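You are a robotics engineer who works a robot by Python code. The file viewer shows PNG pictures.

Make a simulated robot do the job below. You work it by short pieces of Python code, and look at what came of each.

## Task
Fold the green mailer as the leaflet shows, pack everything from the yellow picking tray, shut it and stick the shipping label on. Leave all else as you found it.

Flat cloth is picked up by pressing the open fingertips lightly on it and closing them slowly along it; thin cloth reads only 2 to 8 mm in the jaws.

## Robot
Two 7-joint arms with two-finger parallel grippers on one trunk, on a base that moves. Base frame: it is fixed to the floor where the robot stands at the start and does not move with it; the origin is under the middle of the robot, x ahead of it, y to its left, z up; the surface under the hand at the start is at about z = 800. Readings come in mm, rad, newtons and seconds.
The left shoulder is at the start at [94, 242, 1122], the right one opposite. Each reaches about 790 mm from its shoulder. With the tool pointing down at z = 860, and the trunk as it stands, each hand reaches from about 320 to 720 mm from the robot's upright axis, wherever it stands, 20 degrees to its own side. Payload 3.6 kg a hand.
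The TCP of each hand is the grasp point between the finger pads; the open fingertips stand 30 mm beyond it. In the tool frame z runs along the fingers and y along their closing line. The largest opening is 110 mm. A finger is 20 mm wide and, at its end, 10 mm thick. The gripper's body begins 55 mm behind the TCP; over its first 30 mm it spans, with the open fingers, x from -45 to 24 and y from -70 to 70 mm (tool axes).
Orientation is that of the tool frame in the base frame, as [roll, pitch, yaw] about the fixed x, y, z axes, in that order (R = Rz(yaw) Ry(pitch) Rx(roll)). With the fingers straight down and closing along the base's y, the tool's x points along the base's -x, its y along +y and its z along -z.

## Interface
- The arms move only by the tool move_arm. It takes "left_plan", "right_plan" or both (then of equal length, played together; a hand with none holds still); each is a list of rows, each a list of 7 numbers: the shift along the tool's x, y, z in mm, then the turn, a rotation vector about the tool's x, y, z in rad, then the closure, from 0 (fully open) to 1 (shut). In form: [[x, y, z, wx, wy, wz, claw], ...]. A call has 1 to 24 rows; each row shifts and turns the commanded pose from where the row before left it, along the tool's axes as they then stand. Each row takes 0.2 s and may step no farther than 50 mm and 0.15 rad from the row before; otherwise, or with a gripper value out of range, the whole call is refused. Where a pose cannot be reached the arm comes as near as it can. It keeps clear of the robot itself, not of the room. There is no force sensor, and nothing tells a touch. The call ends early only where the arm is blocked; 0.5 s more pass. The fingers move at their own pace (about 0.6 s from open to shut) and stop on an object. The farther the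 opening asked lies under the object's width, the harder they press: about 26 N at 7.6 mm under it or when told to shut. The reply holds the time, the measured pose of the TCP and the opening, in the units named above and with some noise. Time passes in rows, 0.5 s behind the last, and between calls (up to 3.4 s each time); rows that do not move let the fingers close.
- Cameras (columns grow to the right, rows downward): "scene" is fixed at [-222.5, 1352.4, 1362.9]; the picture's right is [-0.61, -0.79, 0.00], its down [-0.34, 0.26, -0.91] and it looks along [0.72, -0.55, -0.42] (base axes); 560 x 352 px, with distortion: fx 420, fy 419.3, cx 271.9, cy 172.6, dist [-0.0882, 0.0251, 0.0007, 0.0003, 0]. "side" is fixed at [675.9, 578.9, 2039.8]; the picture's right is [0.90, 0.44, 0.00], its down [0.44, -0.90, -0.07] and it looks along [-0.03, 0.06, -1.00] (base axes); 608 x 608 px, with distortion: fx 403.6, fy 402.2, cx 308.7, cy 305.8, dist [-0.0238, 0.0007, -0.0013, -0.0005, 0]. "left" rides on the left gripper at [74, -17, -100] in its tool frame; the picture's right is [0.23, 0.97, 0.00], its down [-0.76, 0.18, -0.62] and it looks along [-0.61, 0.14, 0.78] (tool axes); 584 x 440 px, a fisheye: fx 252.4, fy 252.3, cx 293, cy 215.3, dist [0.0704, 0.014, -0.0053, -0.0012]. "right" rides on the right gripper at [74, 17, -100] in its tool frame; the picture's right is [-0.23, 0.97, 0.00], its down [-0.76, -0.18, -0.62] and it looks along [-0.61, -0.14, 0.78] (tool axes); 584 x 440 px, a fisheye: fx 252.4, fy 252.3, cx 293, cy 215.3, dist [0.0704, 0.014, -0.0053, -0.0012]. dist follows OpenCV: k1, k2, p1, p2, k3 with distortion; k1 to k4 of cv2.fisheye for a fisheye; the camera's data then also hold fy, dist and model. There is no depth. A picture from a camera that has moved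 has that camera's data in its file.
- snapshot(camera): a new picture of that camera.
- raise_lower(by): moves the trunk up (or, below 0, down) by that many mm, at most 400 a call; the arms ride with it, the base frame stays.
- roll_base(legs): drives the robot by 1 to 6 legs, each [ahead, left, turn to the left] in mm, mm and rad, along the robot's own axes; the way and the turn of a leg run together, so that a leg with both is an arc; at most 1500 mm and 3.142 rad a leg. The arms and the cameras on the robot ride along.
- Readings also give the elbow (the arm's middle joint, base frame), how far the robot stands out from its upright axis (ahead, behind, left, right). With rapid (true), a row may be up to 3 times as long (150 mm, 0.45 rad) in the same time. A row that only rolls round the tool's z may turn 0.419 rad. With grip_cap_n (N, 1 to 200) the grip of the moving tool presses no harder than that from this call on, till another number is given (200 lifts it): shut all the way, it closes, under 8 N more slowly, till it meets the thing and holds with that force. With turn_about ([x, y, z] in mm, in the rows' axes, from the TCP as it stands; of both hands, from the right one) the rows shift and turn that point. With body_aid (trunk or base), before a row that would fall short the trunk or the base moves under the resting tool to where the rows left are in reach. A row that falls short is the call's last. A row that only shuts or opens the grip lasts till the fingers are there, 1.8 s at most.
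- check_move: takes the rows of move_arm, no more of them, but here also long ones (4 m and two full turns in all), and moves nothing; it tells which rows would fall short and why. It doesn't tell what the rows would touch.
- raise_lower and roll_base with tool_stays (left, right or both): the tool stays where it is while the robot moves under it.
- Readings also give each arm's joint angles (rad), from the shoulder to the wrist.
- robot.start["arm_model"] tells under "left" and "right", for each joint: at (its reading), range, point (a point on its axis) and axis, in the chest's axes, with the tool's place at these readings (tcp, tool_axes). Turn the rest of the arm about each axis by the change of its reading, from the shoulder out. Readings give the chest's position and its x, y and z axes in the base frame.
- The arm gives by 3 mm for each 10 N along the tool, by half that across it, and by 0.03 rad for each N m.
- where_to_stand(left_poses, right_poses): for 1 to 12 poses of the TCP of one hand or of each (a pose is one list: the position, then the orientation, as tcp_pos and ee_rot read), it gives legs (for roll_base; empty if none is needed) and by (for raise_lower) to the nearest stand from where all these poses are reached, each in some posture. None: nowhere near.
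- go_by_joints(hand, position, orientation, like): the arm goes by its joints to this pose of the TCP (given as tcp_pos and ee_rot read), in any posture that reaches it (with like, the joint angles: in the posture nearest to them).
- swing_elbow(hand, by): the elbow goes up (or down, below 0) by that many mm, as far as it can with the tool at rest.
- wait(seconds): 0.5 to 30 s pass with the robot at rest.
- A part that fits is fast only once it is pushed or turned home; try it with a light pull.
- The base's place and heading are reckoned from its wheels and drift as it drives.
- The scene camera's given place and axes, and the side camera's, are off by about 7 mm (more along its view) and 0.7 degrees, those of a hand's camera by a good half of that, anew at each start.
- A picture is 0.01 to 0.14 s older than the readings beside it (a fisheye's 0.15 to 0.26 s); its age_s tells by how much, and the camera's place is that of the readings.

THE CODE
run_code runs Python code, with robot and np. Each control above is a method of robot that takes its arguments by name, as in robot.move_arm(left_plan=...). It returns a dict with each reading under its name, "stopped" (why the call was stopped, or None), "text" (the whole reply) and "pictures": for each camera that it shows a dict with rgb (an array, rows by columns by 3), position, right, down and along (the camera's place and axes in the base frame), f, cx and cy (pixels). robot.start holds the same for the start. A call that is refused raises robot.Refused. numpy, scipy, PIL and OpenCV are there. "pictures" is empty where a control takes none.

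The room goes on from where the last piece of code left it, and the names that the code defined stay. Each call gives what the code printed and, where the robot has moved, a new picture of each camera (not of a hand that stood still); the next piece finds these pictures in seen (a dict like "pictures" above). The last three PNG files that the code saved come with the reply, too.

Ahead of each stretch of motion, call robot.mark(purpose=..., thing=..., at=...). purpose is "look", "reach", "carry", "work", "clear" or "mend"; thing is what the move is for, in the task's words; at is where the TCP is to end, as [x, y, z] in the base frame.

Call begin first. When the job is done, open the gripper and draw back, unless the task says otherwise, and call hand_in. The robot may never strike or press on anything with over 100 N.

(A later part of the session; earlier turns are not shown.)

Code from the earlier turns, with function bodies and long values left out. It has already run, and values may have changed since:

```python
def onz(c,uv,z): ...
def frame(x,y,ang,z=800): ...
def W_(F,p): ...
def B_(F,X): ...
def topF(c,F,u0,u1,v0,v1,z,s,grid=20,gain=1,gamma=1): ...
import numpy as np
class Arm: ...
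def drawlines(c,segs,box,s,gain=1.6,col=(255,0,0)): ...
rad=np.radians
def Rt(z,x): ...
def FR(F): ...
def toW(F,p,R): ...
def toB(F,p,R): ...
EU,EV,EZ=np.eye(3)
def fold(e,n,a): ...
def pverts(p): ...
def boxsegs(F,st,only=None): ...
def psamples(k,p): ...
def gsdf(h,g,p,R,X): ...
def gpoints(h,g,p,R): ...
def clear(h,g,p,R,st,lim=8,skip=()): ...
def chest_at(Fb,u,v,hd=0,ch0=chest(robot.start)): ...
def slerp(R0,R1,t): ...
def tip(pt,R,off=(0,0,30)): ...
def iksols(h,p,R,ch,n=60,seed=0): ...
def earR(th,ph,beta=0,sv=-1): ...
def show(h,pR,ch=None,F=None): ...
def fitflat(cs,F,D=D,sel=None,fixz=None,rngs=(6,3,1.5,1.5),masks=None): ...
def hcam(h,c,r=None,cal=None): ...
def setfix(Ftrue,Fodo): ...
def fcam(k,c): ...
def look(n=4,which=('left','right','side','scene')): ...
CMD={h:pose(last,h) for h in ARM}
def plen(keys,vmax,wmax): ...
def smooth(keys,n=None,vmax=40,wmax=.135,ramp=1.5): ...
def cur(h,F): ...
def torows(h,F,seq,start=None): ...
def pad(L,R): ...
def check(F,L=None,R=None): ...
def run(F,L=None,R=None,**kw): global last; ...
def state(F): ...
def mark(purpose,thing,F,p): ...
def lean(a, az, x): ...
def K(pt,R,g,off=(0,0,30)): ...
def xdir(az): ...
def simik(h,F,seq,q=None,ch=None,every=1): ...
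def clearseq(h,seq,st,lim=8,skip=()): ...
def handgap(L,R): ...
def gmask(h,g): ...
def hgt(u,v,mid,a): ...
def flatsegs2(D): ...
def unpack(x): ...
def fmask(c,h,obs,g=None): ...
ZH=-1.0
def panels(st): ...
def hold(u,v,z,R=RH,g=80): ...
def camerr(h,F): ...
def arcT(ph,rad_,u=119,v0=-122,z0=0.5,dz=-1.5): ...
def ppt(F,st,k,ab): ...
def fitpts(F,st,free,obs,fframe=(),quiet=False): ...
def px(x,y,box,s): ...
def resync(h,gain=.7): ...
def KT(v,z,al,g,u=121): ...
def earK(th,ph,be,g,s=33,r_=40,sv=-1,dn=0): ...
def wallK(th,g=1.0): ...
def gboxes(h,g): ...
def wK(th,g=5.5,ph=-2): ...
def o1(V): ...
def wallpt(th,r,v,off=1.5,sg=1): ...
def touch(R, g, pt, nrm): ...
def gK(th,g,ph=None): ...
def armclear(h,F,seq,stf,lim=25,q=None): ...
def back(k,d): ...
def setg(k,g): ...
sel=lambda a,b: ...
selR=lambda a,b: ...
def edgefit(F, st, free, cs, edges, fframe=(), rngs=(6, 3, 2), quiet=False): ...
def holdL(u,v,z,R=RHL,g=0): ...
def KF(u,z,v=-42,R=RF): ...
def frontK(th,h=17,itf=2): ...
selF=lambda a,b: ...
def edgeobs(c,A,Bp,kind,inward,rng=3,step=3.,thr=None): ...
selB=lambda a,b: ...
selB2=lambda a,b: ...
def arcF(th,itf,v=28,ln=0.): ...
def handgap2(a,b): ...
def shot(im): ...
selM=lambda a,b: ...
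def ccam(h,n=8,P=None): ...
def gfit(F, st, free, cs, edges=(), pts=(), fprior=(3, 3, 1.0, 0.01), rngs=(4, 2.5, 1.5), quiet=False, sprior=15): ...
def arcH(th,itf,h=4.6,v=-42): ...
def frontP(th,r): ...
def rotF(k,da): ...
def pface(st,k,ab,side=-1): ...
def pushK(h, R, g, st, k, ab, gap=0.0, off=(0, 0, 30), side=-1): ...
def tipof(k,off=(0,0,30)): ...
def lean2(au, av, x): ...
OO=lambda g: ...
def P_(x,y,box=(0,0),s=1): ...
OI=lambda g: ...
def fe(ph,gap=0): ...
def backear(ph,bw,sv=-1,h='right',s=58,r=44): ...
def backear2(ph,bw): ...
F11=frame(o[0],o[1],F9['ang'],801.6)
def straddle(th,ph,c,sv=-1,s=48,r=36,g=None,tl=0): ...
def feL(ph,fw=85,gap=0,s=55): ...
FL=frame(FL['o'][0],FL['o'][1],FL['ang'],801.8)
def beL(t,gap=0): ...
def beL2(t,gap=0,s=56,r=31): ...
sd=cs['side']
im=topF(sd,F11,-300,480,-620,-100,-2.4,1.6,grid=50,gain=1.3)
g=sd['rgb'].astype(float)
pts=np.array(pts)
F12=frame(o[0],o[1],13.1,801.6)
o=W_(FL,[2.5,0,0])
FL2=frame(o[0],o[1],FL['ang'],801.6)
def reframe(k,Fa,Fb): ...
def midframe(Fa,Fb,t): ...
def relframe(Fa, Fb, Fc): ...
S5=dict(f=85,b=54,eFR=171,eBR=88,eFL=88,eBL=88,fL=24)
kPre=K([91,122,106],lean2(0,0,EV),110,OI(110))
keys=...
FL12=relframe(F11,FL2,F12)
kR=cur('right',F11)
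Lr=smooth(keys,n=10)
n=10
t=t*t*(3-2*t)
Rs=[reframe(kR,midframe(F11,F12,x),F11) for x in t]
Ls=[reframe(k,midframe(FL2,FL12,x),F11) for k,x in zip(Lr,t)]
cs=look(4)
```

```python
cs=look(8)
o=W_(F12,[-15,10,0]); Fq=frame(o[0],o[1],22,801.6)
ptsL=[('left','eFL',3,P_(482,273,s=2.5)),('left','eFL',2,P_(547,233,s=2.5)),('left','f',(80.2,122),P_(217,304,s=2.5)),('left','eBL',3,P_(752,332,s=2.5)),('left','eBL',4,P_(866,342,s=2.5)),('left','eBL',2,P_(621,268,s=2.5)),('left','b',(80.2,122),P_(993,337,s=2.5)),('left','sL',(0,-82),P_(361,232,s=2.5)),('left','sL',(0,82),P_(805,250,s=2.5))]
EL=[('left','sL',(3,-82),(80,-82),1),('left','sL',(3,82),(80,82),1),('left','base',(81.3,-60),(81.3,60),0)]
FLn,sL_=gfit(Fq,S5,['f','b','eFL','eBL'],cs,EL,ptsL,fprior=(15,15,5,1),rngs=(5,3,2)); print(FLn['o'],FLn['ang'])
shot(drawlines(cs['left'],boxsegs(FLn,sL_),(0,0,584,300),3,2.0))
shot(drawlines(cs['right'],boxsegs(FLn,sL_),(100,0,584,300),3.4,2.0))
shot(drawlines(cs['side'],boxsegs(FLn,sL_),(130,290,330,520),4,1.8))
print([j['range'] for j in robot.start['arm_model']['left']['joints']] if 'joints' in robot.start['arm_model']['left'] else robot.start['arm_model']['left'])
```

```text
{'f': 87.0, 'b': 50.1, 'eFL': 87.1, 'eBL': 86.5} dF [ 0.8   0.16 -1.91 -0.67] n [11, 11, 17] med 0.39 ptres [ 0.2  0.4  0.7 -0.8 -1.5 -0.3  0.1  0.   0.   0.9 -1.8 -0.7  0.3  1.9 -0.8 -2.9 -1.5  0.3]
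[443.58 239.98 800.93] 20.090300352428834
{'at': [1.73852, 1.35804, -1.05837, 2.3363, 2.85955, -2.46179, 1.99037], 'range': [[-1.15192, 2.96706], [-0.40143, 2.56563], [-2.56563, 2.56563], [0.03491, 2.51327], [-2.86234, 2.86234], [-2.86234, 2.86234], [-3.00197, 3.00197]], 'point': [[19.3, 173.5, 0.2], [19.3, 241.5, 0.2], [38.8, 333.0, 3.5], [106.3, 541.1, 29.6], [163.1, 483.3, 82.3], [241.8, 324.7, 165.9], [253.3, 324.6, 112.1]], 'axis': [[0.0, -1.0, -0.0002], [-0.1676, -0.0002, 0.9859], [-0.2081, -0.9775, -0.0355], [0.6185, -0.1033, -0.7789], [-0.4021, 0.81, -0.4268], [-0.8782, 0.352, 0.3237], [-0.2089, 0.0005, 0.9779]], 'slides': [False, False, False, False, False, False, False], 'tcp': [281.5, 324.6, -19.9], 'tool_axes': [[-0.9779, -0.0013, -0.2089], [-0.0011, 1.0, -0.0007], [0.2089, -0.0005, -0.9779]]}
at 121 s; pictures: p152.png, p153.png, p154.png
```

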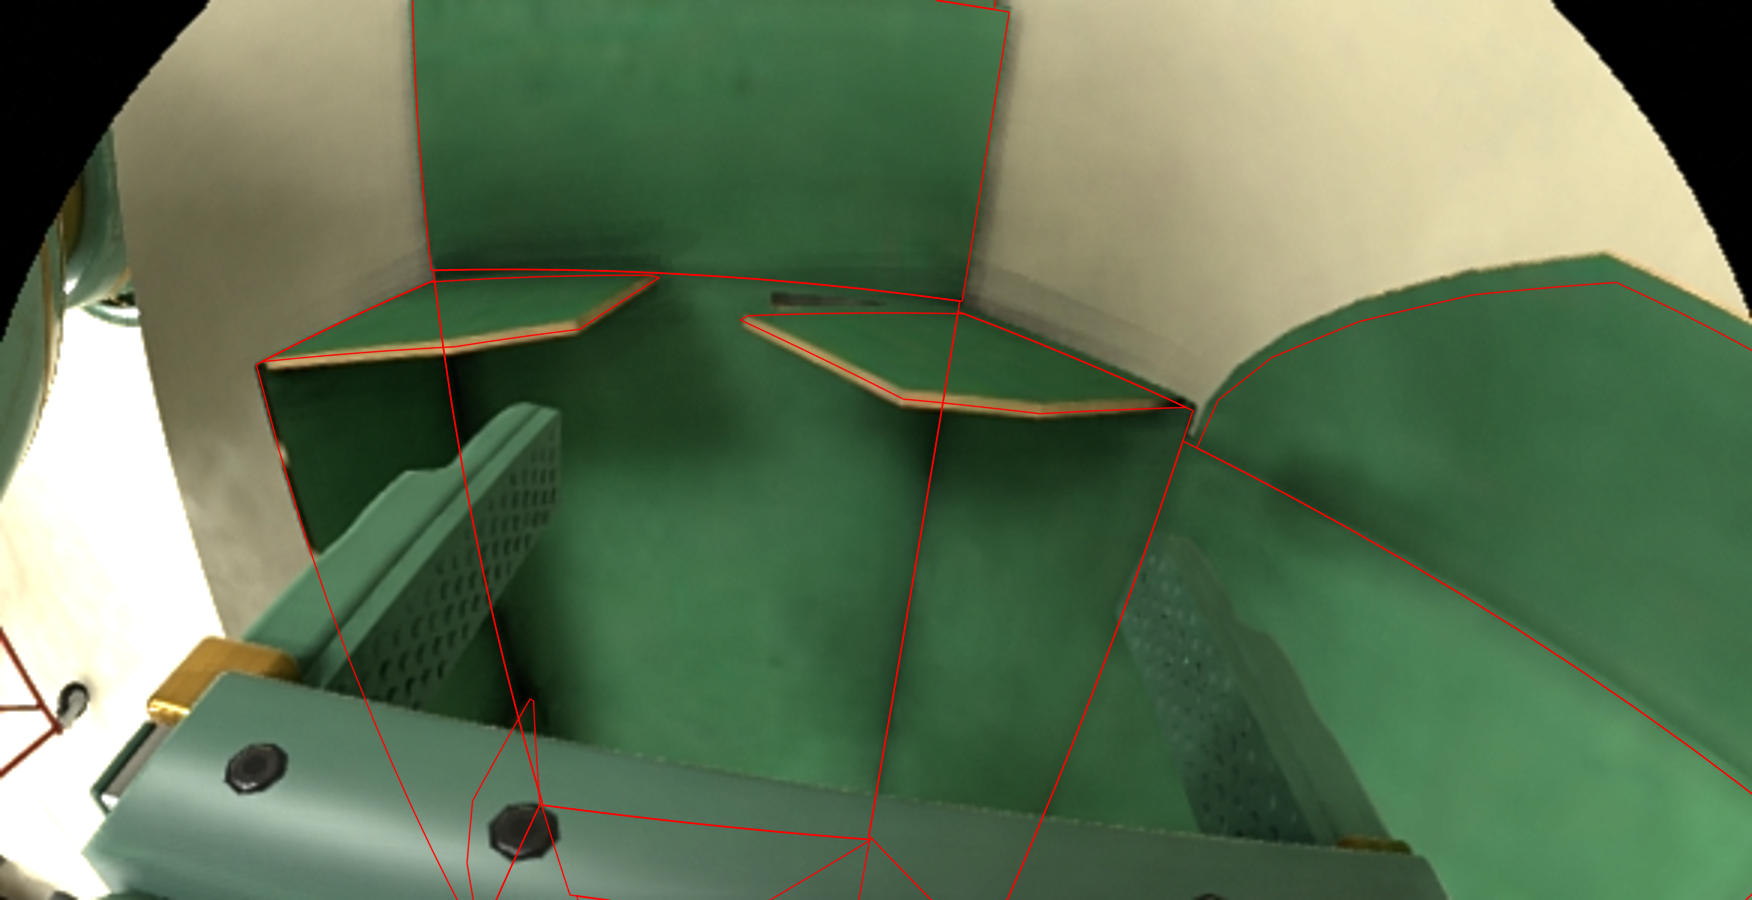

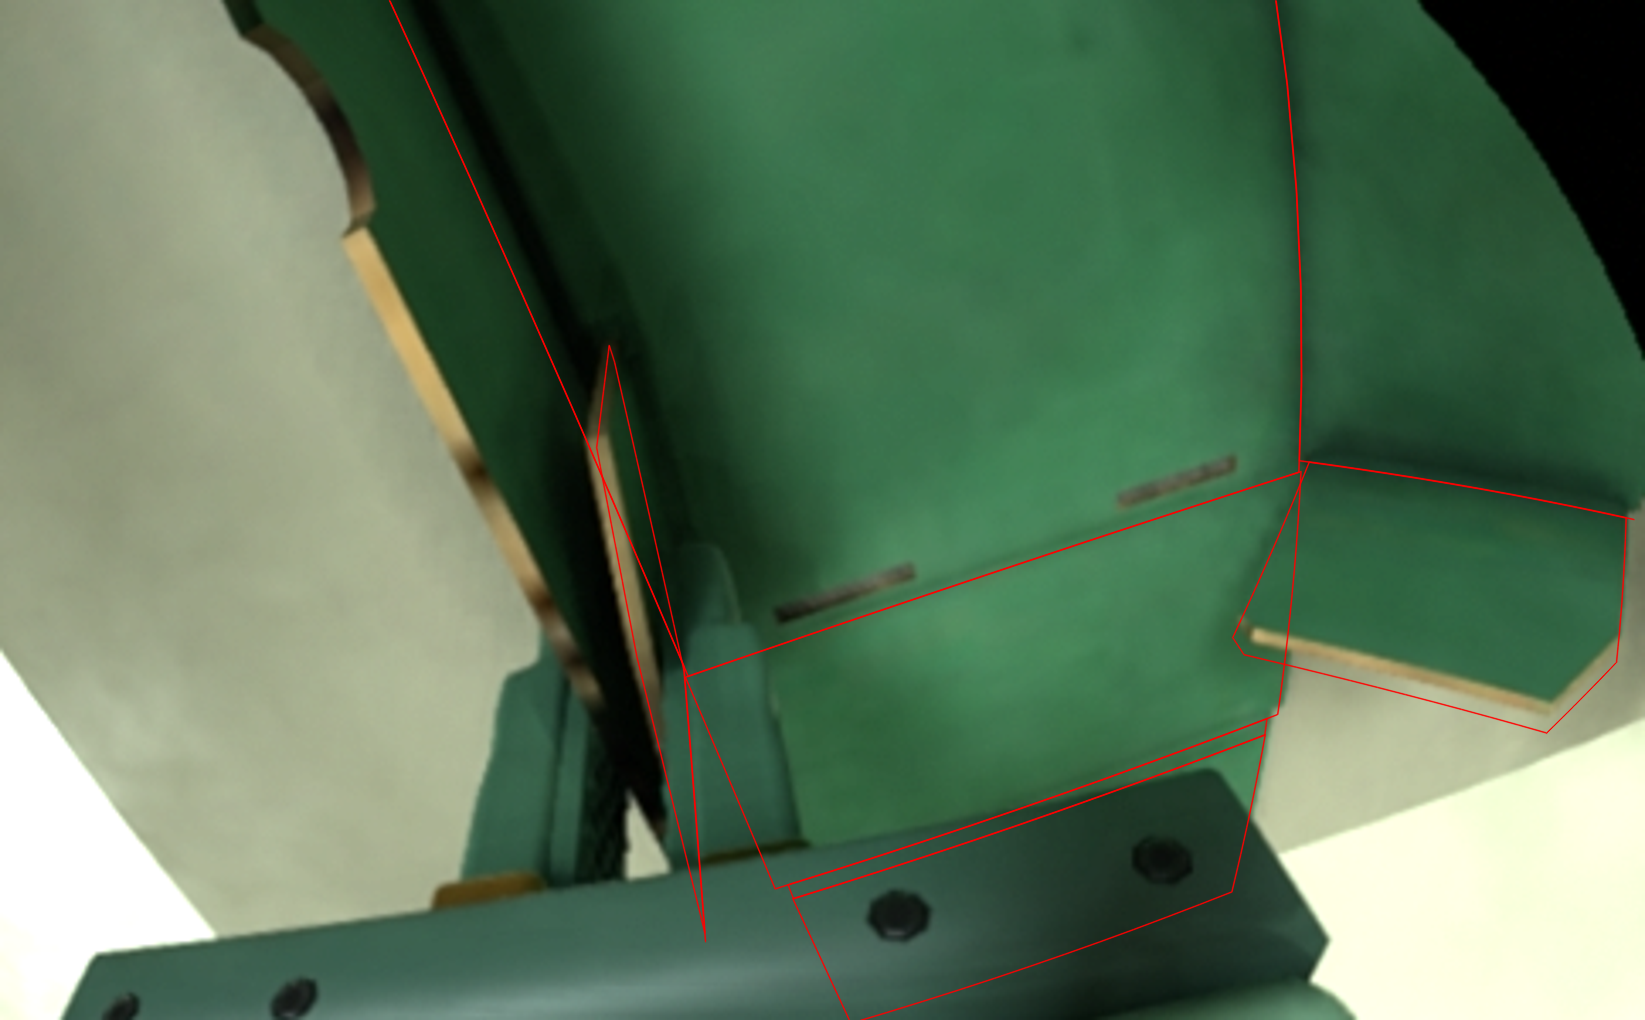

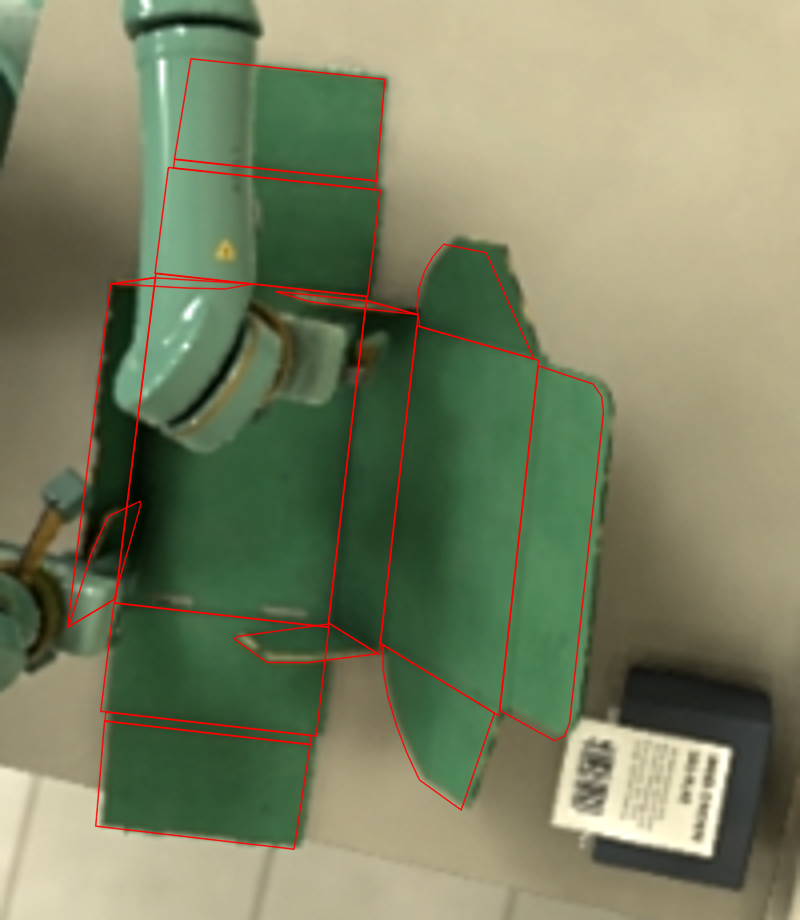

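```python
resync('left')
F13=frame(443.6,240.0,20.3,801.4)
def eartop(s): return 78.3-3.6*s/53
def pinK(dl,s,g,dz=0,au=0,av=0,v=124.5):
    d=rad(dl); r=eartop(s); P=[81.3+r*np.sin(d)-s*np.cos(d),v,ZH+r*np.cos(d)+s*np.sin(d)+dz]
    return K(P,lean2(au,av,EV),g,(0,g/2,30))
S6=dict(f=87,b=50,eFR=171,eBR=89,eFL=87,eBL=86.5,fL=19)
k0=cur('left',F13); print(tipof(k0,(0,55,30)))
ka=pinK(40,35,110)
keys=[k0,(ka[0]+[8,-3,20],ka[1],110),(ka[0]+[5,0,3],ka[1],110),pinK(36,37,110),pinK(28,41,110,av=-1),pinK(20,45,104,av=-2),pinK(12,49,92,av=-3,au=.7),pinK(4.5,52,78,av=-4,au=1.2)]
seq=smooth(keys,vmax=16)
def dlfrom(k):
    P=tipof(k,(0,k[2]/2,30)); ds=np.linspace(-3,40,200); f=[(P[0]-81.3)*np.sin(rad(d))+(P[2]-ZH)*np.cos(rad(d))-eartop(np.clip(-(P[0]-81.3)*np.cos(rad(d))+(P[2]-ZH)*np.sin(rad(d)),0,53)) for d in ds]
    i=np.where(np.array(f)<0)[0]; return ds[i[0]] if len(i) else 40
for s_ in seq:
    d=dlfrom(s_); print(tipof(s_,(0,s_[2]/2,30)),round(s_[2]),round(d,1),clear('left',s_[2],s_[0],s_[1],{**S6,'b':90-d},lim=10),min(handgap2(s_,cur('right',F13)).values()))
armclear('left',F13,seq[-2:],{**S6,'b':91},lim=40); check(F13,L=seq)
```

```text
[111.2 100.7 104.8]
[111.4 108.3 104.1] 110 40 [] 85
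[111.1 122.3  97.4] 110 40 [] 89
[108.6 124.5  82.8] 110 40 ['eBL:tip+:4'] 90
[ 95.5 124.5  82.1] 110 35.7 ['eFL:tip-:7', 'eBL:tip+:-0'] 84
[ 82.1 124.5  84.8] 110 29.0 ['eFL:tip-:7', 'eBL:tip+:-1'] 75
[ 65.6 124.5  85.1] 104 20.6 ['eFL:tip-:7', 'eBL:tip+:-1'] 68
[ 43.  124.5  80.9] 86 9.1 ['eFL:tip-:4', 'eBL:tip+:-1'] 61
[ 35.3 124.5  77.6] 78 4.6 ['eFL:tip-:1', 'eBL:tip+:-1'] 59
left 0 forearm ['t:23'] 0.0
left 1 forearm ['t:25'] 0.0
left 8 rows, max step 15.0 0.082
every row is in reach
at 121 s; pictures: scene, side
```

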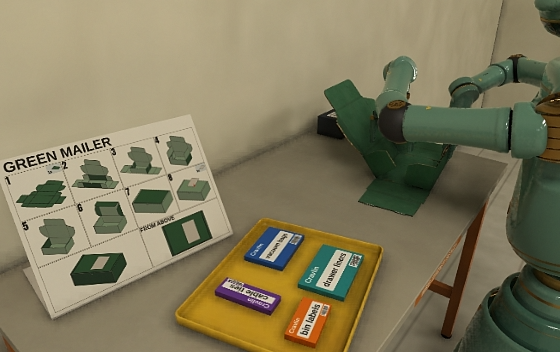

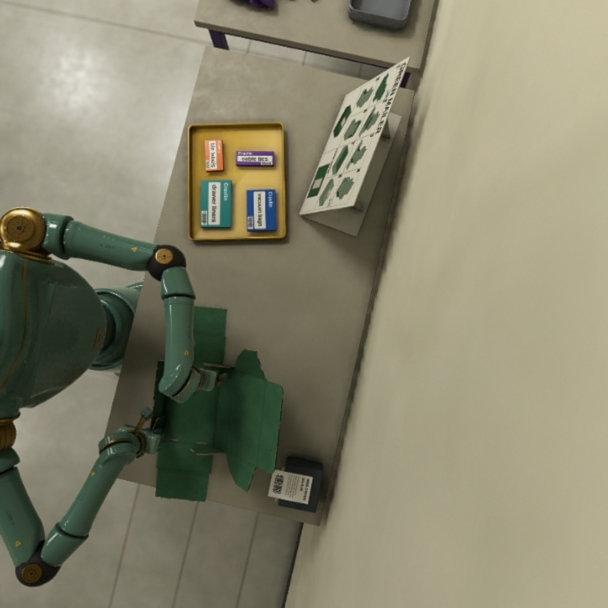

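```python
seq=smooth(keys,n=11,vmax=16,ramp=2)
gs=[k[2] for k in seq]; seq=[(k[0],k[1],g) for k,g in zip(seq,[110]+gs[:-1])]+[seq[-1]]
mark('work','back wall of the green mailer',F13,seq[-1][0]); run(F13,L=seq)
cs=look(6)
st={**S6,'b':85.5}
shot(drawlines(cs['left'],boxsegs(F13,st),(0,0,584,330),3,2.0))
shot(drawlines(cs['right'],boxsegs(F13,st),(100,0,584,300),3,2.0))
shot(drawlines(cs['scene'],boxsegs(F13,st),(320,50,500,230),5,1.5))
```

```text
left tip [ -3.7 124.8  79.2] err [-0.3  0.3  0.7] [ 0.1 -0.5  0.1] gap 78.3 q [ 1.6   0.13 -1.44  1.65  2.19 -2.2   0.8 ] elb [-24. 400. 270.]
right tip [-78.9 -84.5  34.6] err [ 1.3  0.5 -0.6] [0.  0.2 0.1] gap 8.6 q [ 1.7   1.04 -1.75  2.33 -2.35  1.69 -0.74] elb [-216. -338.  303.]
t 124.5 chest [31.9, 272.5, 1127.3]
at 125 s; pictures: scene, left, side, p155.png, p156.png, p157.png
```

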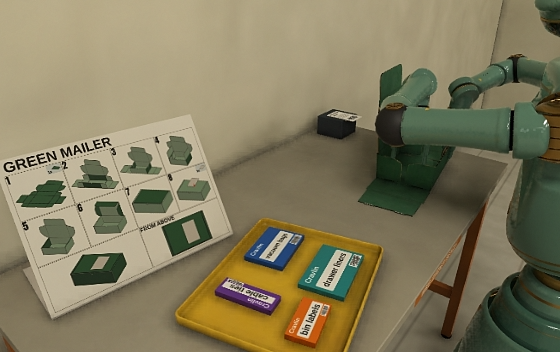

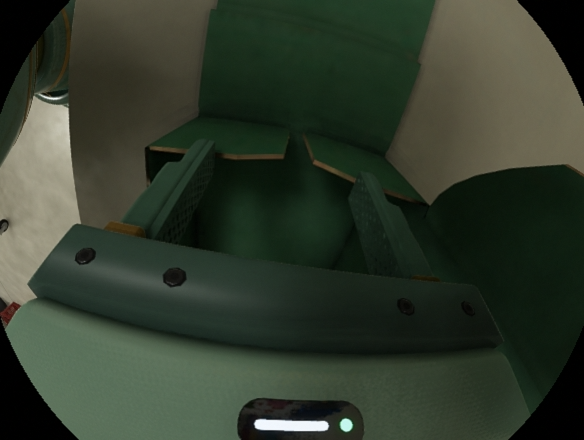

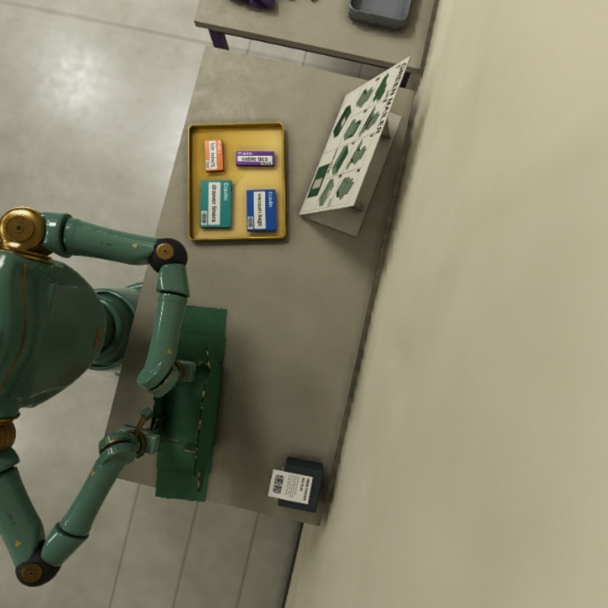

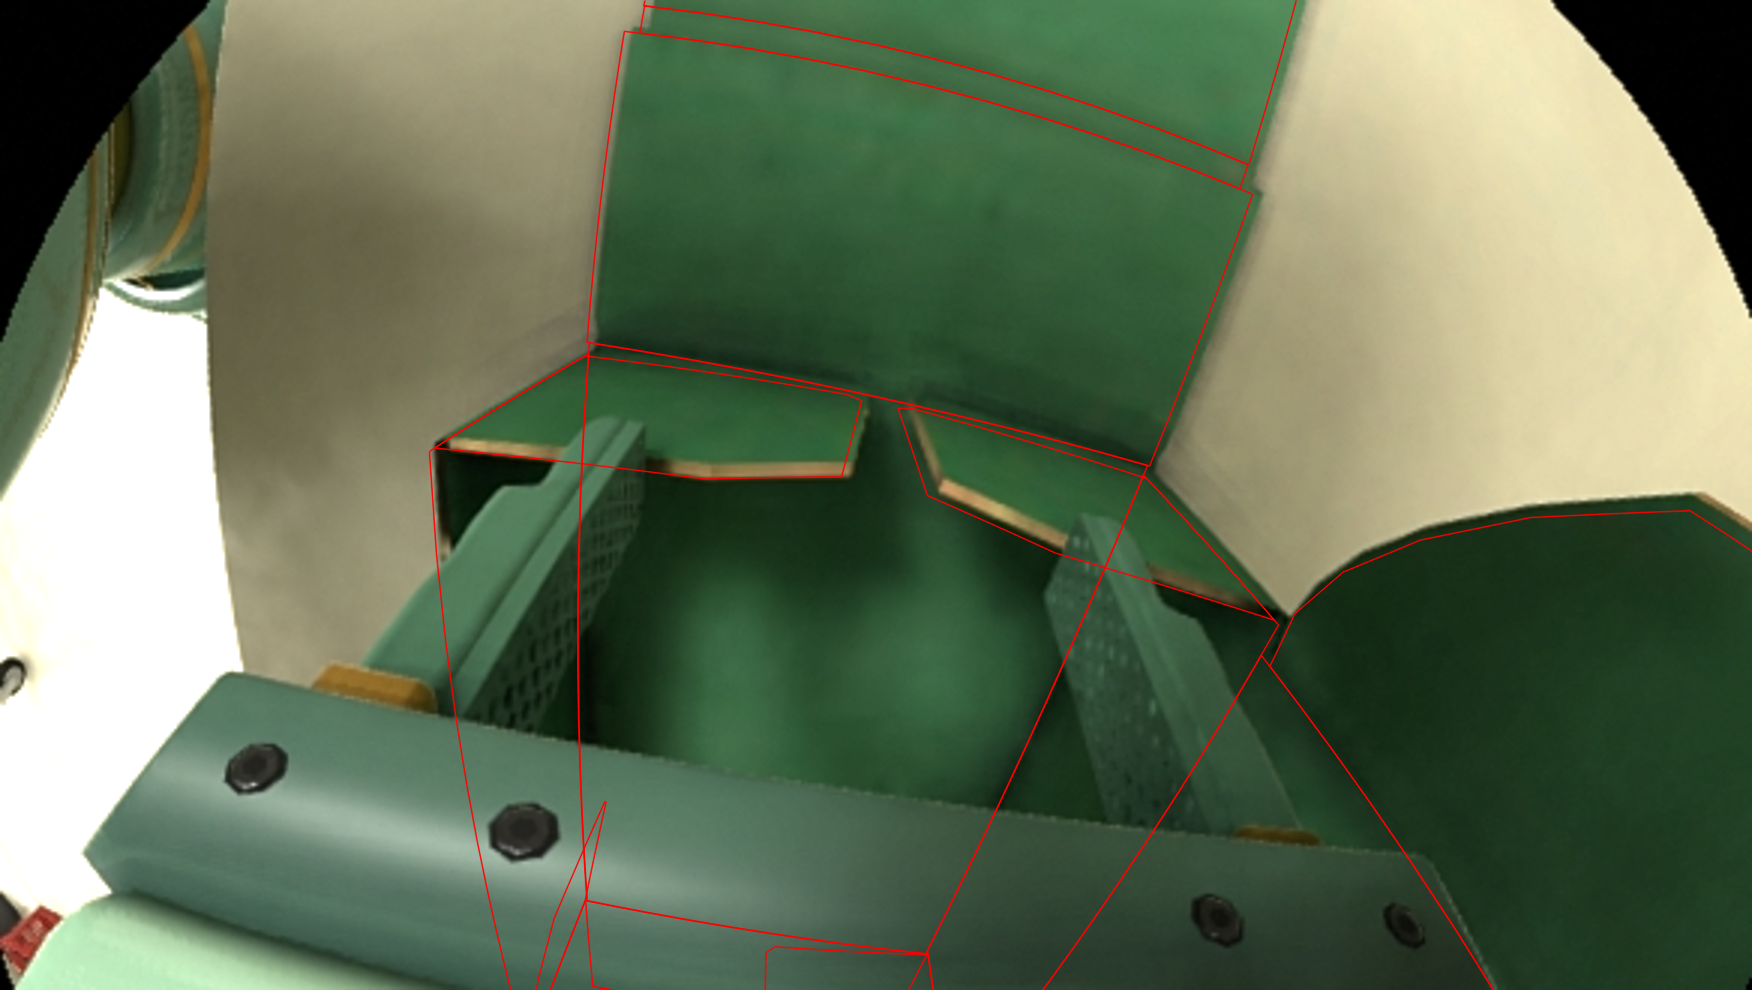

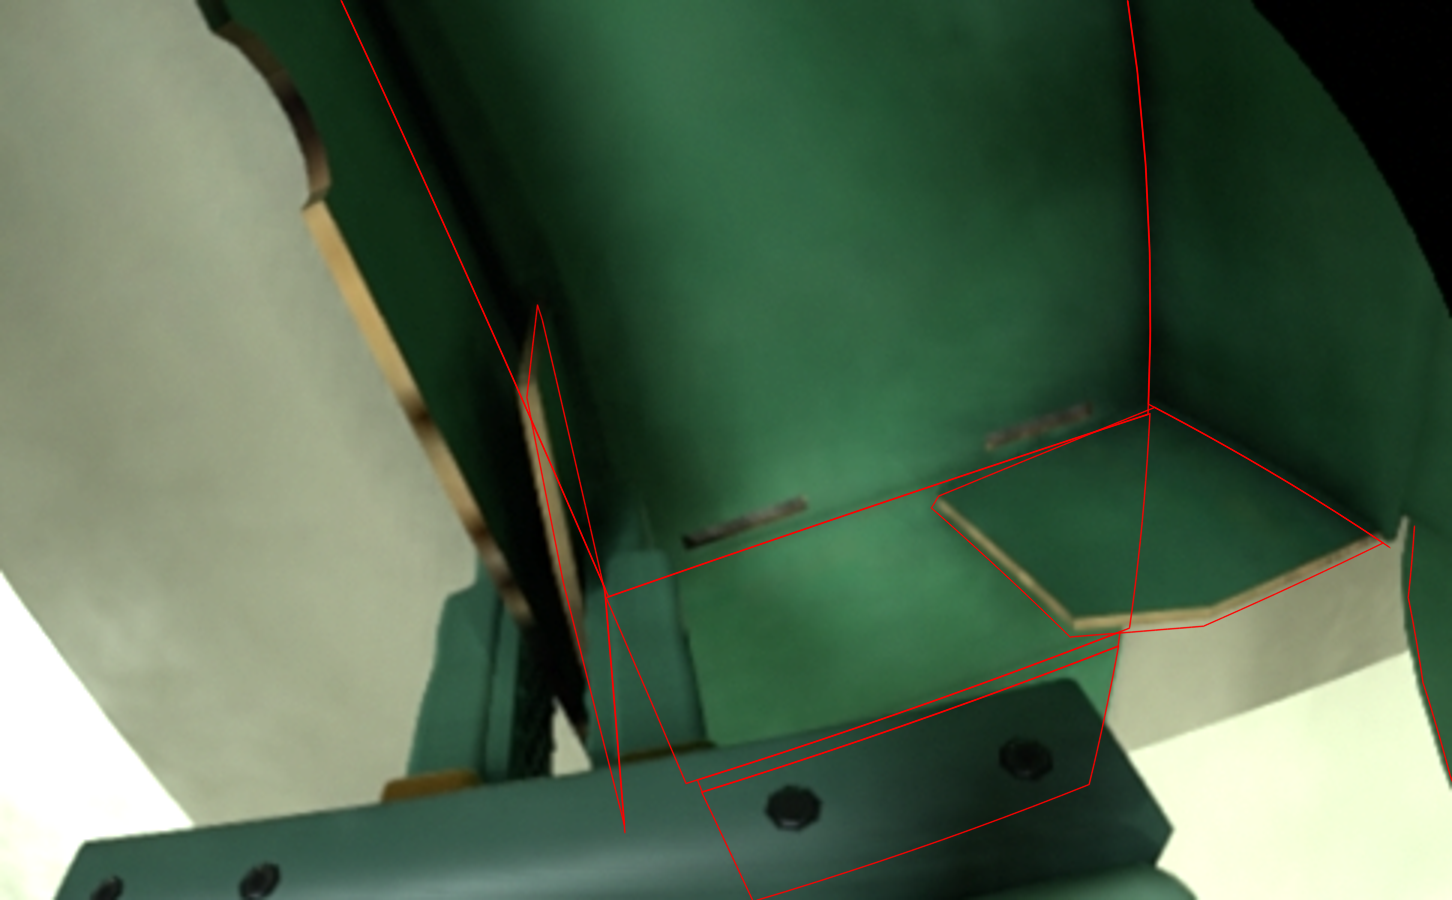

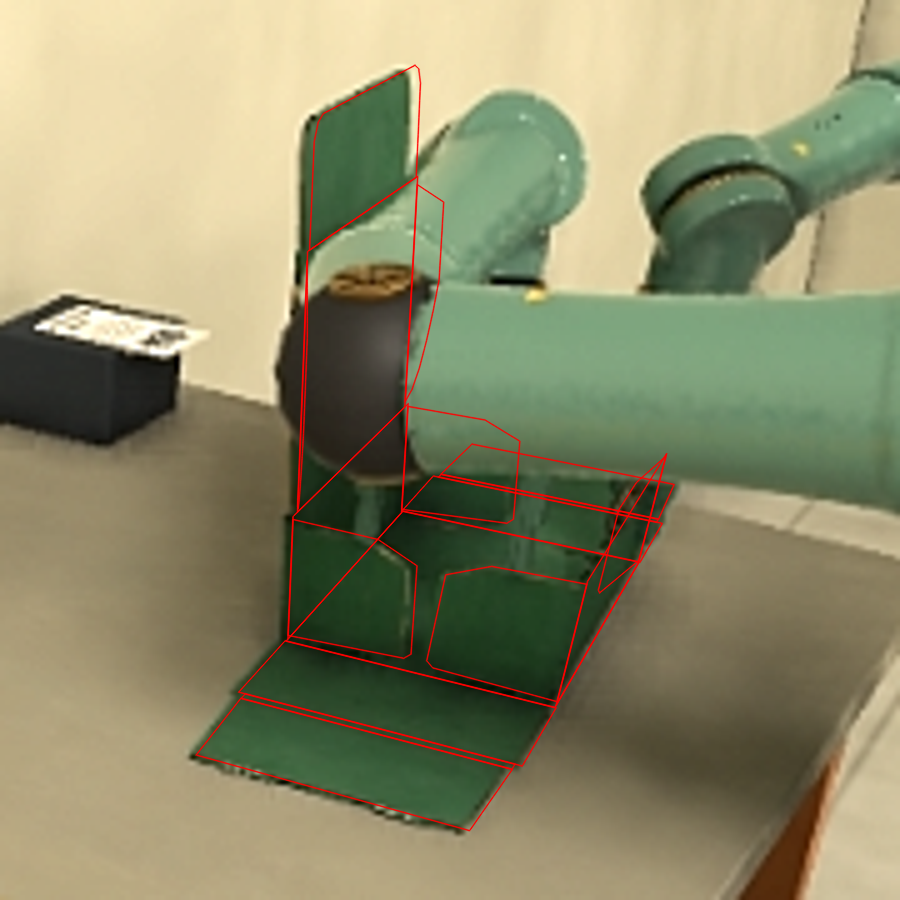

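```python
k0=cur('right',F13); kl=cur('left',F13)
def strad2(ph,c,az):
    k=straddle(88,ph,c); R=lean2(-2,0,xdir(az)); return K(tipof(k),R,k[2])
keys=[setg(k0,9),strad2(152,4,86),strad2(125,7,90),strad2(95,9,94),strad2(68,12,98)]
kx=K([-52,-182,44],lean2(0,-8,xdir(108)),44)
seq=smooth(keys+[kx],vmax=24)
gs=[k[2] for k in seq]; print(np.round(gs))
seq=[(k[0],k[1],g) for k,g in zip(seq,gs)]
for s_ in seq: print(tipof(s_),round(s_[2]),clear('right',s_[2],s_[0],s_[1],{**S6,'f':88,'b':87},lim=8,skip=('eFR',)))
Ls=[(kl[0]+np.array([-1.0,0,-2.8])*min(1,(i+1)/2),kl[1],kl[2]) for i in range(len(seq))]
check(F13,L=Ls,R=seq)
```

```text
[21. 47. 57. 50. 46. 45. 44.]
[-75.8 -87.6  35.2] 21 ['f:tip-:2']
[ -66.9 -104.8   35.5] 47 ['f:fing-:7']
[ -63.9 -125.4   35.6] 57 []
[ -70.6 -145.2   35.4] 50 []
[ -70.2 -162.1   36.5] 46 []
[ -58.4 -177.2   41.7] 45 []
[ -52. -182.   44.] 44 []
left 7 rows, max step 1.5 0.0
right 7 rows, max step 21.7 0.113
every row is in reach
at 125 s; pictures: scene, side
```

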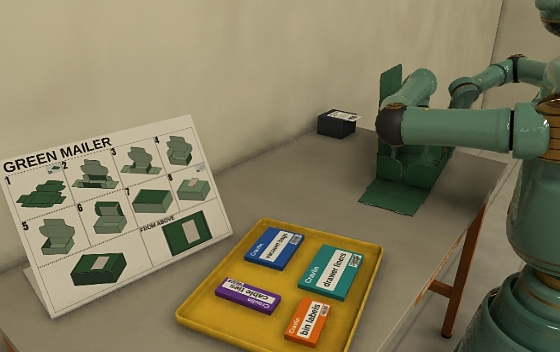

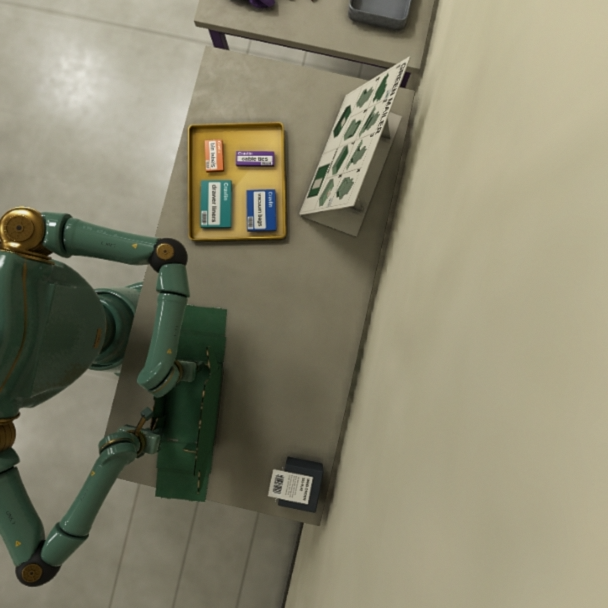

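```python
seq2=[setg(k0,18)]+[(k[0],k[1],g) for k,g in zip(seq,[28,47,57,57,57,57,57])]
Ls=[(kl[0]+np.array([-1.0,0,-2.8])*min(1,(i+1)/1.5),kl[1],kl[2]) for i in range(len(seq2))]
mark('clear','front right ear of the green mailer',F13,seq2[-1][0]); run(F13,L=Ls,R=seq2)
cs=look(6)
st={**S6,'b':88,'f':88,'eFR':90}
shot(drawlines(cs['left'],boxsegs(F13,st),(0,0,584,330),3,2.0))
shot(drawlines(cs['right'],boxsegs(F13,st),(0,0,584,330),3,2.0))
```

```text
left tip [ -4.1 123.7  77.7] err [ 0.3 -0.8  2. ] [ 0.  -0.5  0.1] gap 78.1 q [ 1.59  0.13 -1.44  1.66  2.19 -2.2   0.8 ] elb [-26. 397. 271.]
right tip [ -51.5 -181.9   44.7] err [ 0.5 -0.   0.7] [0.3 0.  0.3] gap 57.4 q [ 1.76  1.28 -1.76  2.05 -2.01  1.56 -1.7 ] elb [-291. -371.  316.]
t 126.5 chest [31.8, 272.5, 1127.3]
at 127 s; pictures: scene, right, side, p158.png, p159.png
```

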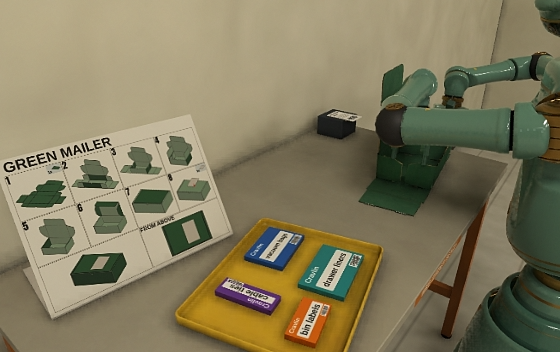

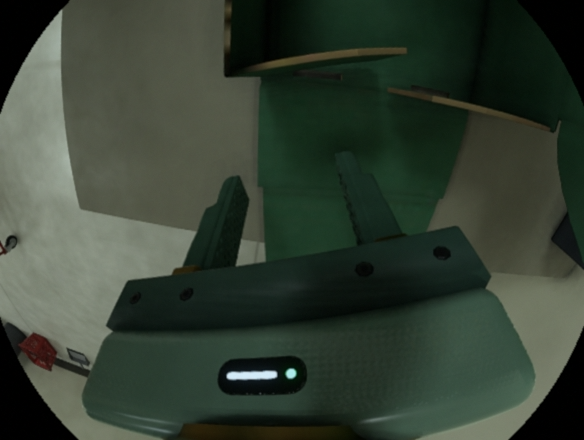

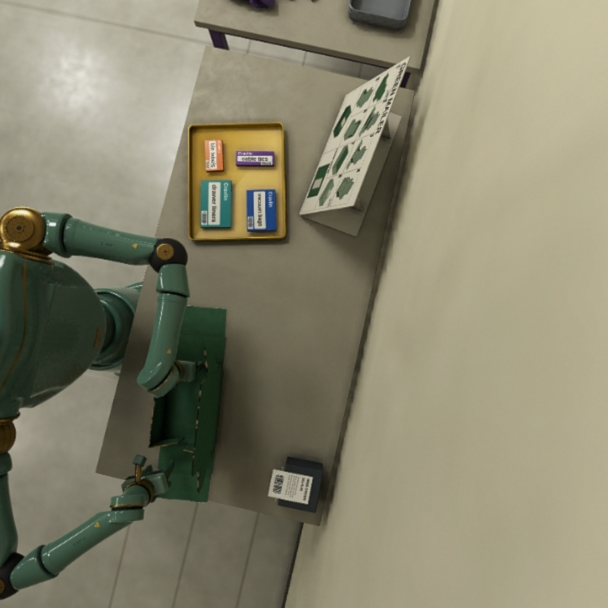

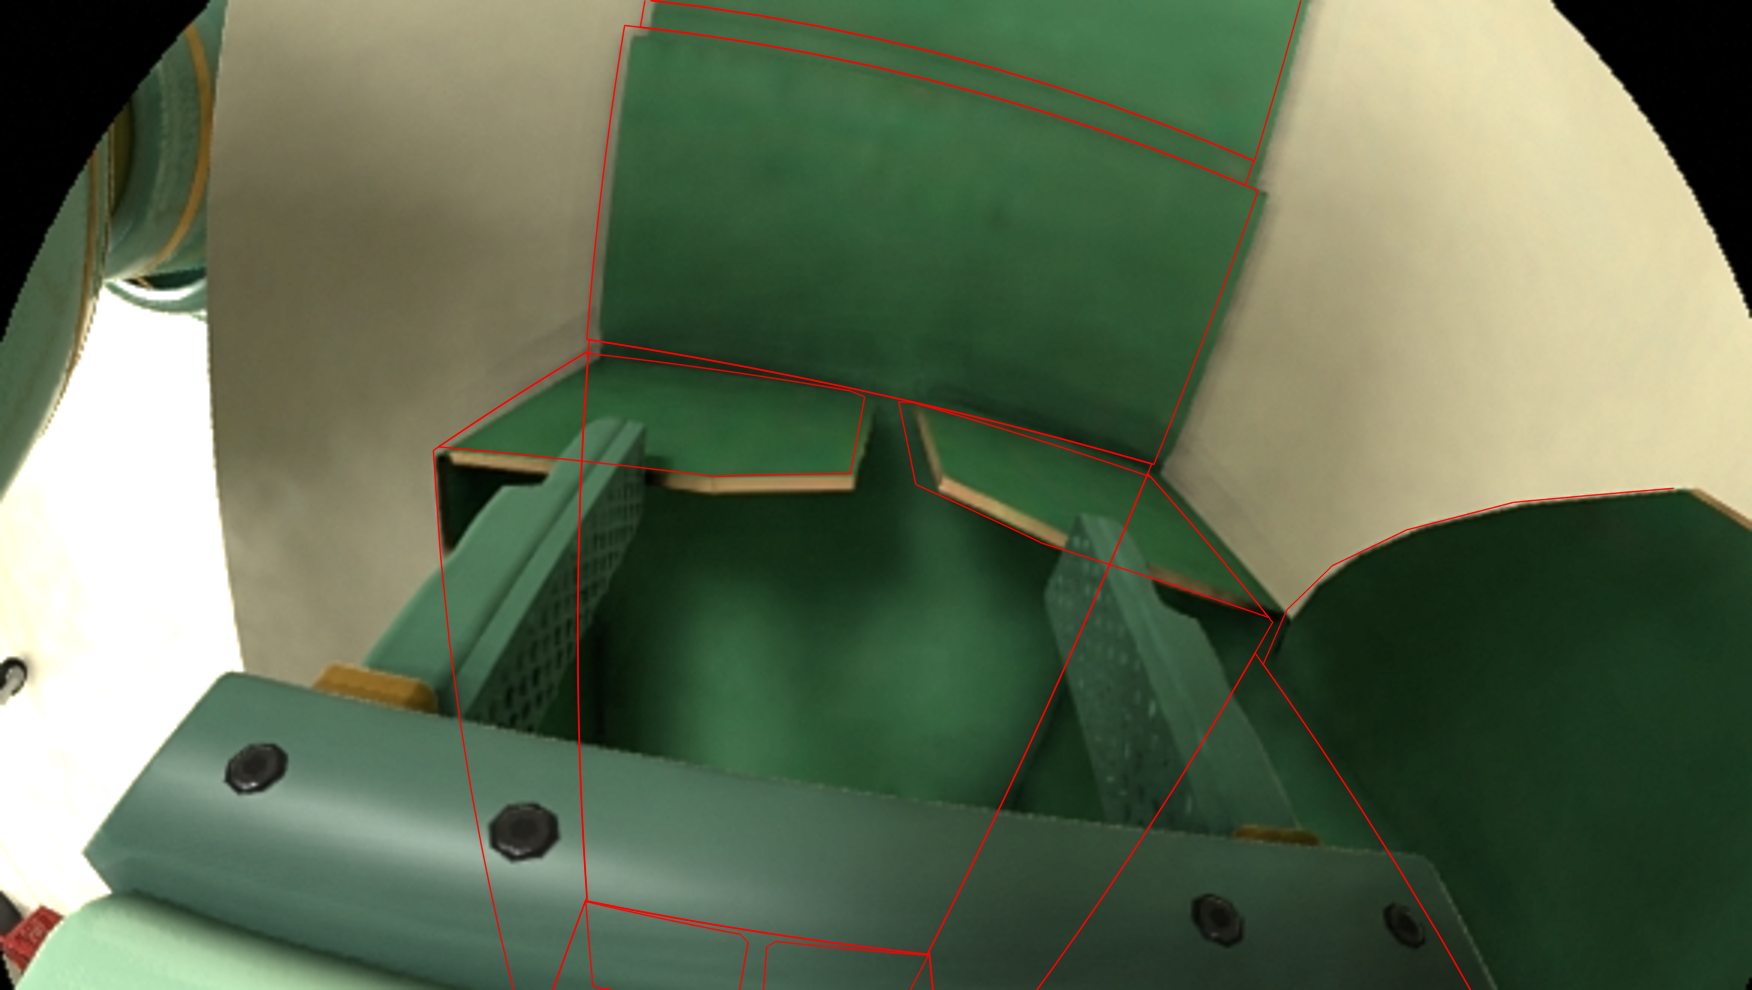

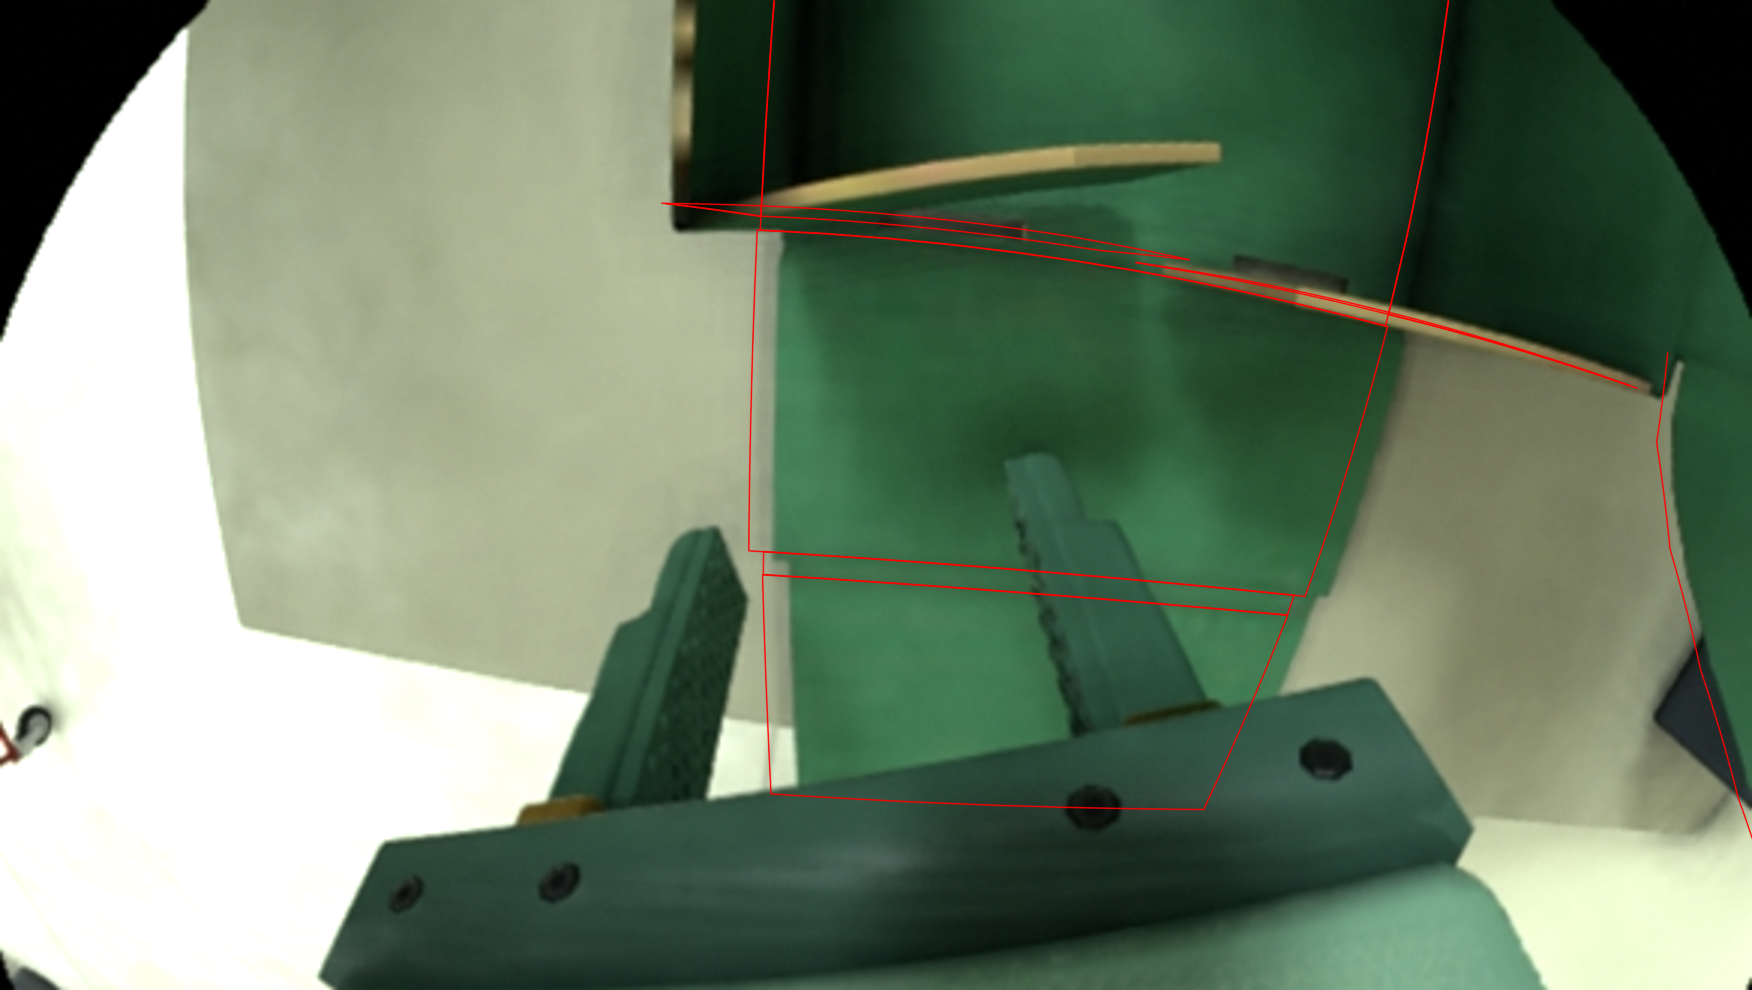

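```python
ptsR=[('right','eFR',3,P_(1220,152,s=3)),('right','eFR',4,P_(1074,154,s=3)),('right','f',(80.2,-122),P_(681,228,s=3)),('right','eBR',3,P_(1297,295,s=3)),('right','b',(80.2,-122),P_(1660,395,s=3)),('right','sR',(81.5,-82),P_(773,560,s=3)),('right','sR',(81.5,82),P_(1327,597,s=3))]
ER=[('right','sR',(10,-82),(80,-82),1),('right','sR',(10,82),(80,82),1),('right','iR',(2,-78),(45,-76.5),1),('right','iR',(2,78),(25,77.3),1),('right','base',(81.3,-110),(81.3,-60),0)]
FRn,sR_=gfit(F13,dict(f=85,b=85,eFR=104,eBR=89),['f','b','eFR','eBR'],cs,ER,ptsR,fprior=(8,8,3,1),rngs=(4,3,2)); print(FRn['o'],FRn['ang'])
ptsL=[('left','eFL',3,P_(853,483,s=3)),('left','eFL',4,P_(715,486,s=3)),('left','f',(80.2,122),P_(441,455,s=3)),('left','eBL',3,P_(942,486,s=3)),('left','b',(80.2,122),P_(1287,617,s=3)),('left','sL',(81.5,-82),P_(632,37,s=3)),('left','sL',(81.5,82),P_(1266,194,s=3))]
EL=[('left','sL',(3,-82),(80,-82),1),('left','sL',(3,82),(80,82),1)]
FLn,sL_=gfit(F13,dict(S6,f=85,b=85),['f','b','eFL','eBL'],cs,EL,ptsL,fprior=(8,8,3,1),rngs=(5,3,2)); print(FLn['o'],FLn['ang'])
for xy in ((243,625),(585,691),(790,728),(1480,818)): print(B_(FRn,onz(cs['right'],P_(*xy,s=3),FRn['o'][2]-2.4)).round(1))
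print(camerr('left',F13).round(1),camerr('right',F13).round(1))
```

```text
{'f': 86.1, 'b': 87.2, 'eFR': 104.0, 'eBR': 89.4} dF [ 2.73 -1.37  1.25  1.13] n [10, 10, 6, 2, 7] med 0.18 ptres [-0.1 -0.5  1.7  0.6 -0.5 -0.3 -0.1 -0.   0.4 -0.2  0.6  1.4 -0.2  0.4]
[446.64 239.67 802.53] 21.55486446957644
{'f': 85.8, 'b': 87.2, 'eFL': 86.9, 'eBL': 85.1} dF [ 5.3  -0.86  0.72 -0.2 ] n [11, 11] med 0.26 ptres [ 0.6  0.   0.   0.  -1.1  1.5 -0.5 -0.1  1.1  2.7  0.6 -1.   0.  -0.3]
[448.87 241.03 801.2 ] 21.02248191486757
[[-266.6 -234.2   -2.4]]
[[-141.3 -251.9   -2.4]]
[[ -77.9 -261.8   -2.4]]
[[ 207.4 -302.5   -2.4]]
[-1.7 -0.5  1.4] [ 2.5 -0.5  2. ]
at 127 s; pictures: none, as the robot has not moved
```

```python
FRr=frame(446.6,239.7,21.4,801.8); FLl=frame(448.9,241.0,21.1,801.3)
CMD['right']=(CMD['right'][0]+FR(F13)@np.array([.8,-.2,.8]),CMD['right'][1])
def stickR(be,sv=-1): return lean2(0,sv*(90-be),-EU)
def edgeK(x,z,be,c,u=-40,sv=-1,g=0):
    # stick's upper face passes through point (x outward from side hinge, z); tip c beyond it
    R=stickR(be,sv); d=R[:,2]; m=np.array([0,-sv*np.sin(rad(be)),np.cos(rad(be))]); E=np.array([u,sv*(125.2+x),z]); return K(E+d*c-m*10,R,g)
k0=cur('right',FRr)
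kS=edgeK(166.6,-9,38,18)
keys=[k0,K([-48,-236,40],lean2(0,-20,xdir(132)),25),K([-43,-305,20],lean2(0,-39,xdir(162)),0),K([-40,-316,-20],stickR(38),0),kS]
app=smooth(keys,vmax=38)
lift=[edgeK(166.4,0,38,18),edgeK(164.5,18,39,18),edgeK(161,36,40,18),edgeK(157,50,41,18)]
S7=dict(f=91,b=91,eFR=104,eBR=89,eFL=87,eBL=85,fL=19)
def tabled(k,F=FRr):
    X=gpoints('right',k[2],k[0],k[1]); return round(float(np.maximum(-272.5-.143*X[:,0]-X[:,1],X[:,2]+2.4).min()),1)
for s_ in app+lift: print(tipof(s_),[c for c in clear('right',s_[2],s_[0],s_[1],S7,lim=12) if not c.startswith('table')],tabled(s_))
check(FRr,R=app+lift); q=simik('right',FRr,app+lift,every=4)
```

```text
[ -56.3 -184.5   44.4] [] 43.2
[ -53.3 -198.6   43.9] [] 41.1
[ -50.8 -212.6   42.7] [] 38.6
[ -48.9 -226.6   41.1] [] 36.1
[ -47.4 -240.5   39.5] [] 33.7
[ -45.9 -255.7   37.3] [] 30.6
[ -44.8 -271.4   34.2] [] 27.2
[ -44.  -286.2   30.1] [] 28.2
[ -43.4 -298.4   24.9] [] 30.2
[ -42.7 -306.5   18.1] [] 32.0
[ -41.1 -312.6    2.5] [] 38.4
[ -40.  -316.1  -15.2] [] 41.7
[ -40.  -299.5  -25.6] [] 25.1
[ -40.  -283.8  -28. ] ['iR:tip+:5'] 9.4
[ -40.  -283.6  -19. ] ['iR:tip+:-2'] 9.2
[ -40.  -282.    -1.1] ['iR:tip-:-5'] 9.1
[ -40.  -278.8   16.8] ['iR:tip-:9'] 17.1
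[ -40.  -275.2   30.6] [] 25.5
right 18 rows, max step 20.3 0.127
right hand would fall short: row 7, 8, 9, 10, 11, 12, 13 (row 7: joint 7 at its end (1 is at the shoulder); short by 7.0 mm and 0.052 rad; another posture of the arm reaches the last pose; with body_aid the robot looks for a place from which the rows are in reach)
0 [ 1.75  1.29 -1.74  2.03 -1.99  1.55 -1.76] 0.0 [-303. -364.  314.]
4 [ 1.67  1.37 -1.69  1.75 -1.7   1.5  -2.63] 0.0 [-327. -369.  309.]
6 [ 1.36  1.4  -1.38  1.62 -1.61  1.53 -3.  ] 5.3 [-341. -370.  294.]
7 [ 1.34  1.44 -1.38  1.66 -1.59  1.45 -3.  ] 21.3 [-352. -372.  297.]
8 [ 1.18  1.45 -1.23  1.7  -1.59  1.39 -3.  ] 40.4 [-359. -372.  294.]
9 [ 1.37  1.46 -1.47  1.74 -1.53  1.28 -3.  ] 61.2 [-359. -372.  299.]
10 [ 0.88  1.48 -1.    1.76 -1.52  1.19 -3.  ] 69.1 [-372. -372.  289.]
11 [-0.1   1.13  0.27  1.23 -1.82  1.54 -3.  ] 136.5 [-425. -344.  194.]
12 [-0.19  1.06  0.32  1.21 -1.82  1.53 -3.  ] 175.5 [-444. -333.  178.]
13 [-0.22  1.05  0.3   1.27 -1.82  1.52 -3.  ] 178.2 [-450. -330.  176.]
14 [-0.21  1.06  0.3   1.29 -1.82  1.53 -3.  ] 171.0 [-447. -331.  177.]
15 [-0.17  1.07  0.29  1.31 -1.82  1.56 -3.  ] 156.3 [-439. -334.  180.]
16 [-0.12  1.08  0.28  1.33 -1.82  1.6  -3.  ] 141.5 [-432. -336.  180.]
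17 [-0.07  1.09  0.27  1.35 -1.82  1.63 -3.  ] 129.7 [-425. -337.  181.]
at 127 s; pictures: scene, side
```

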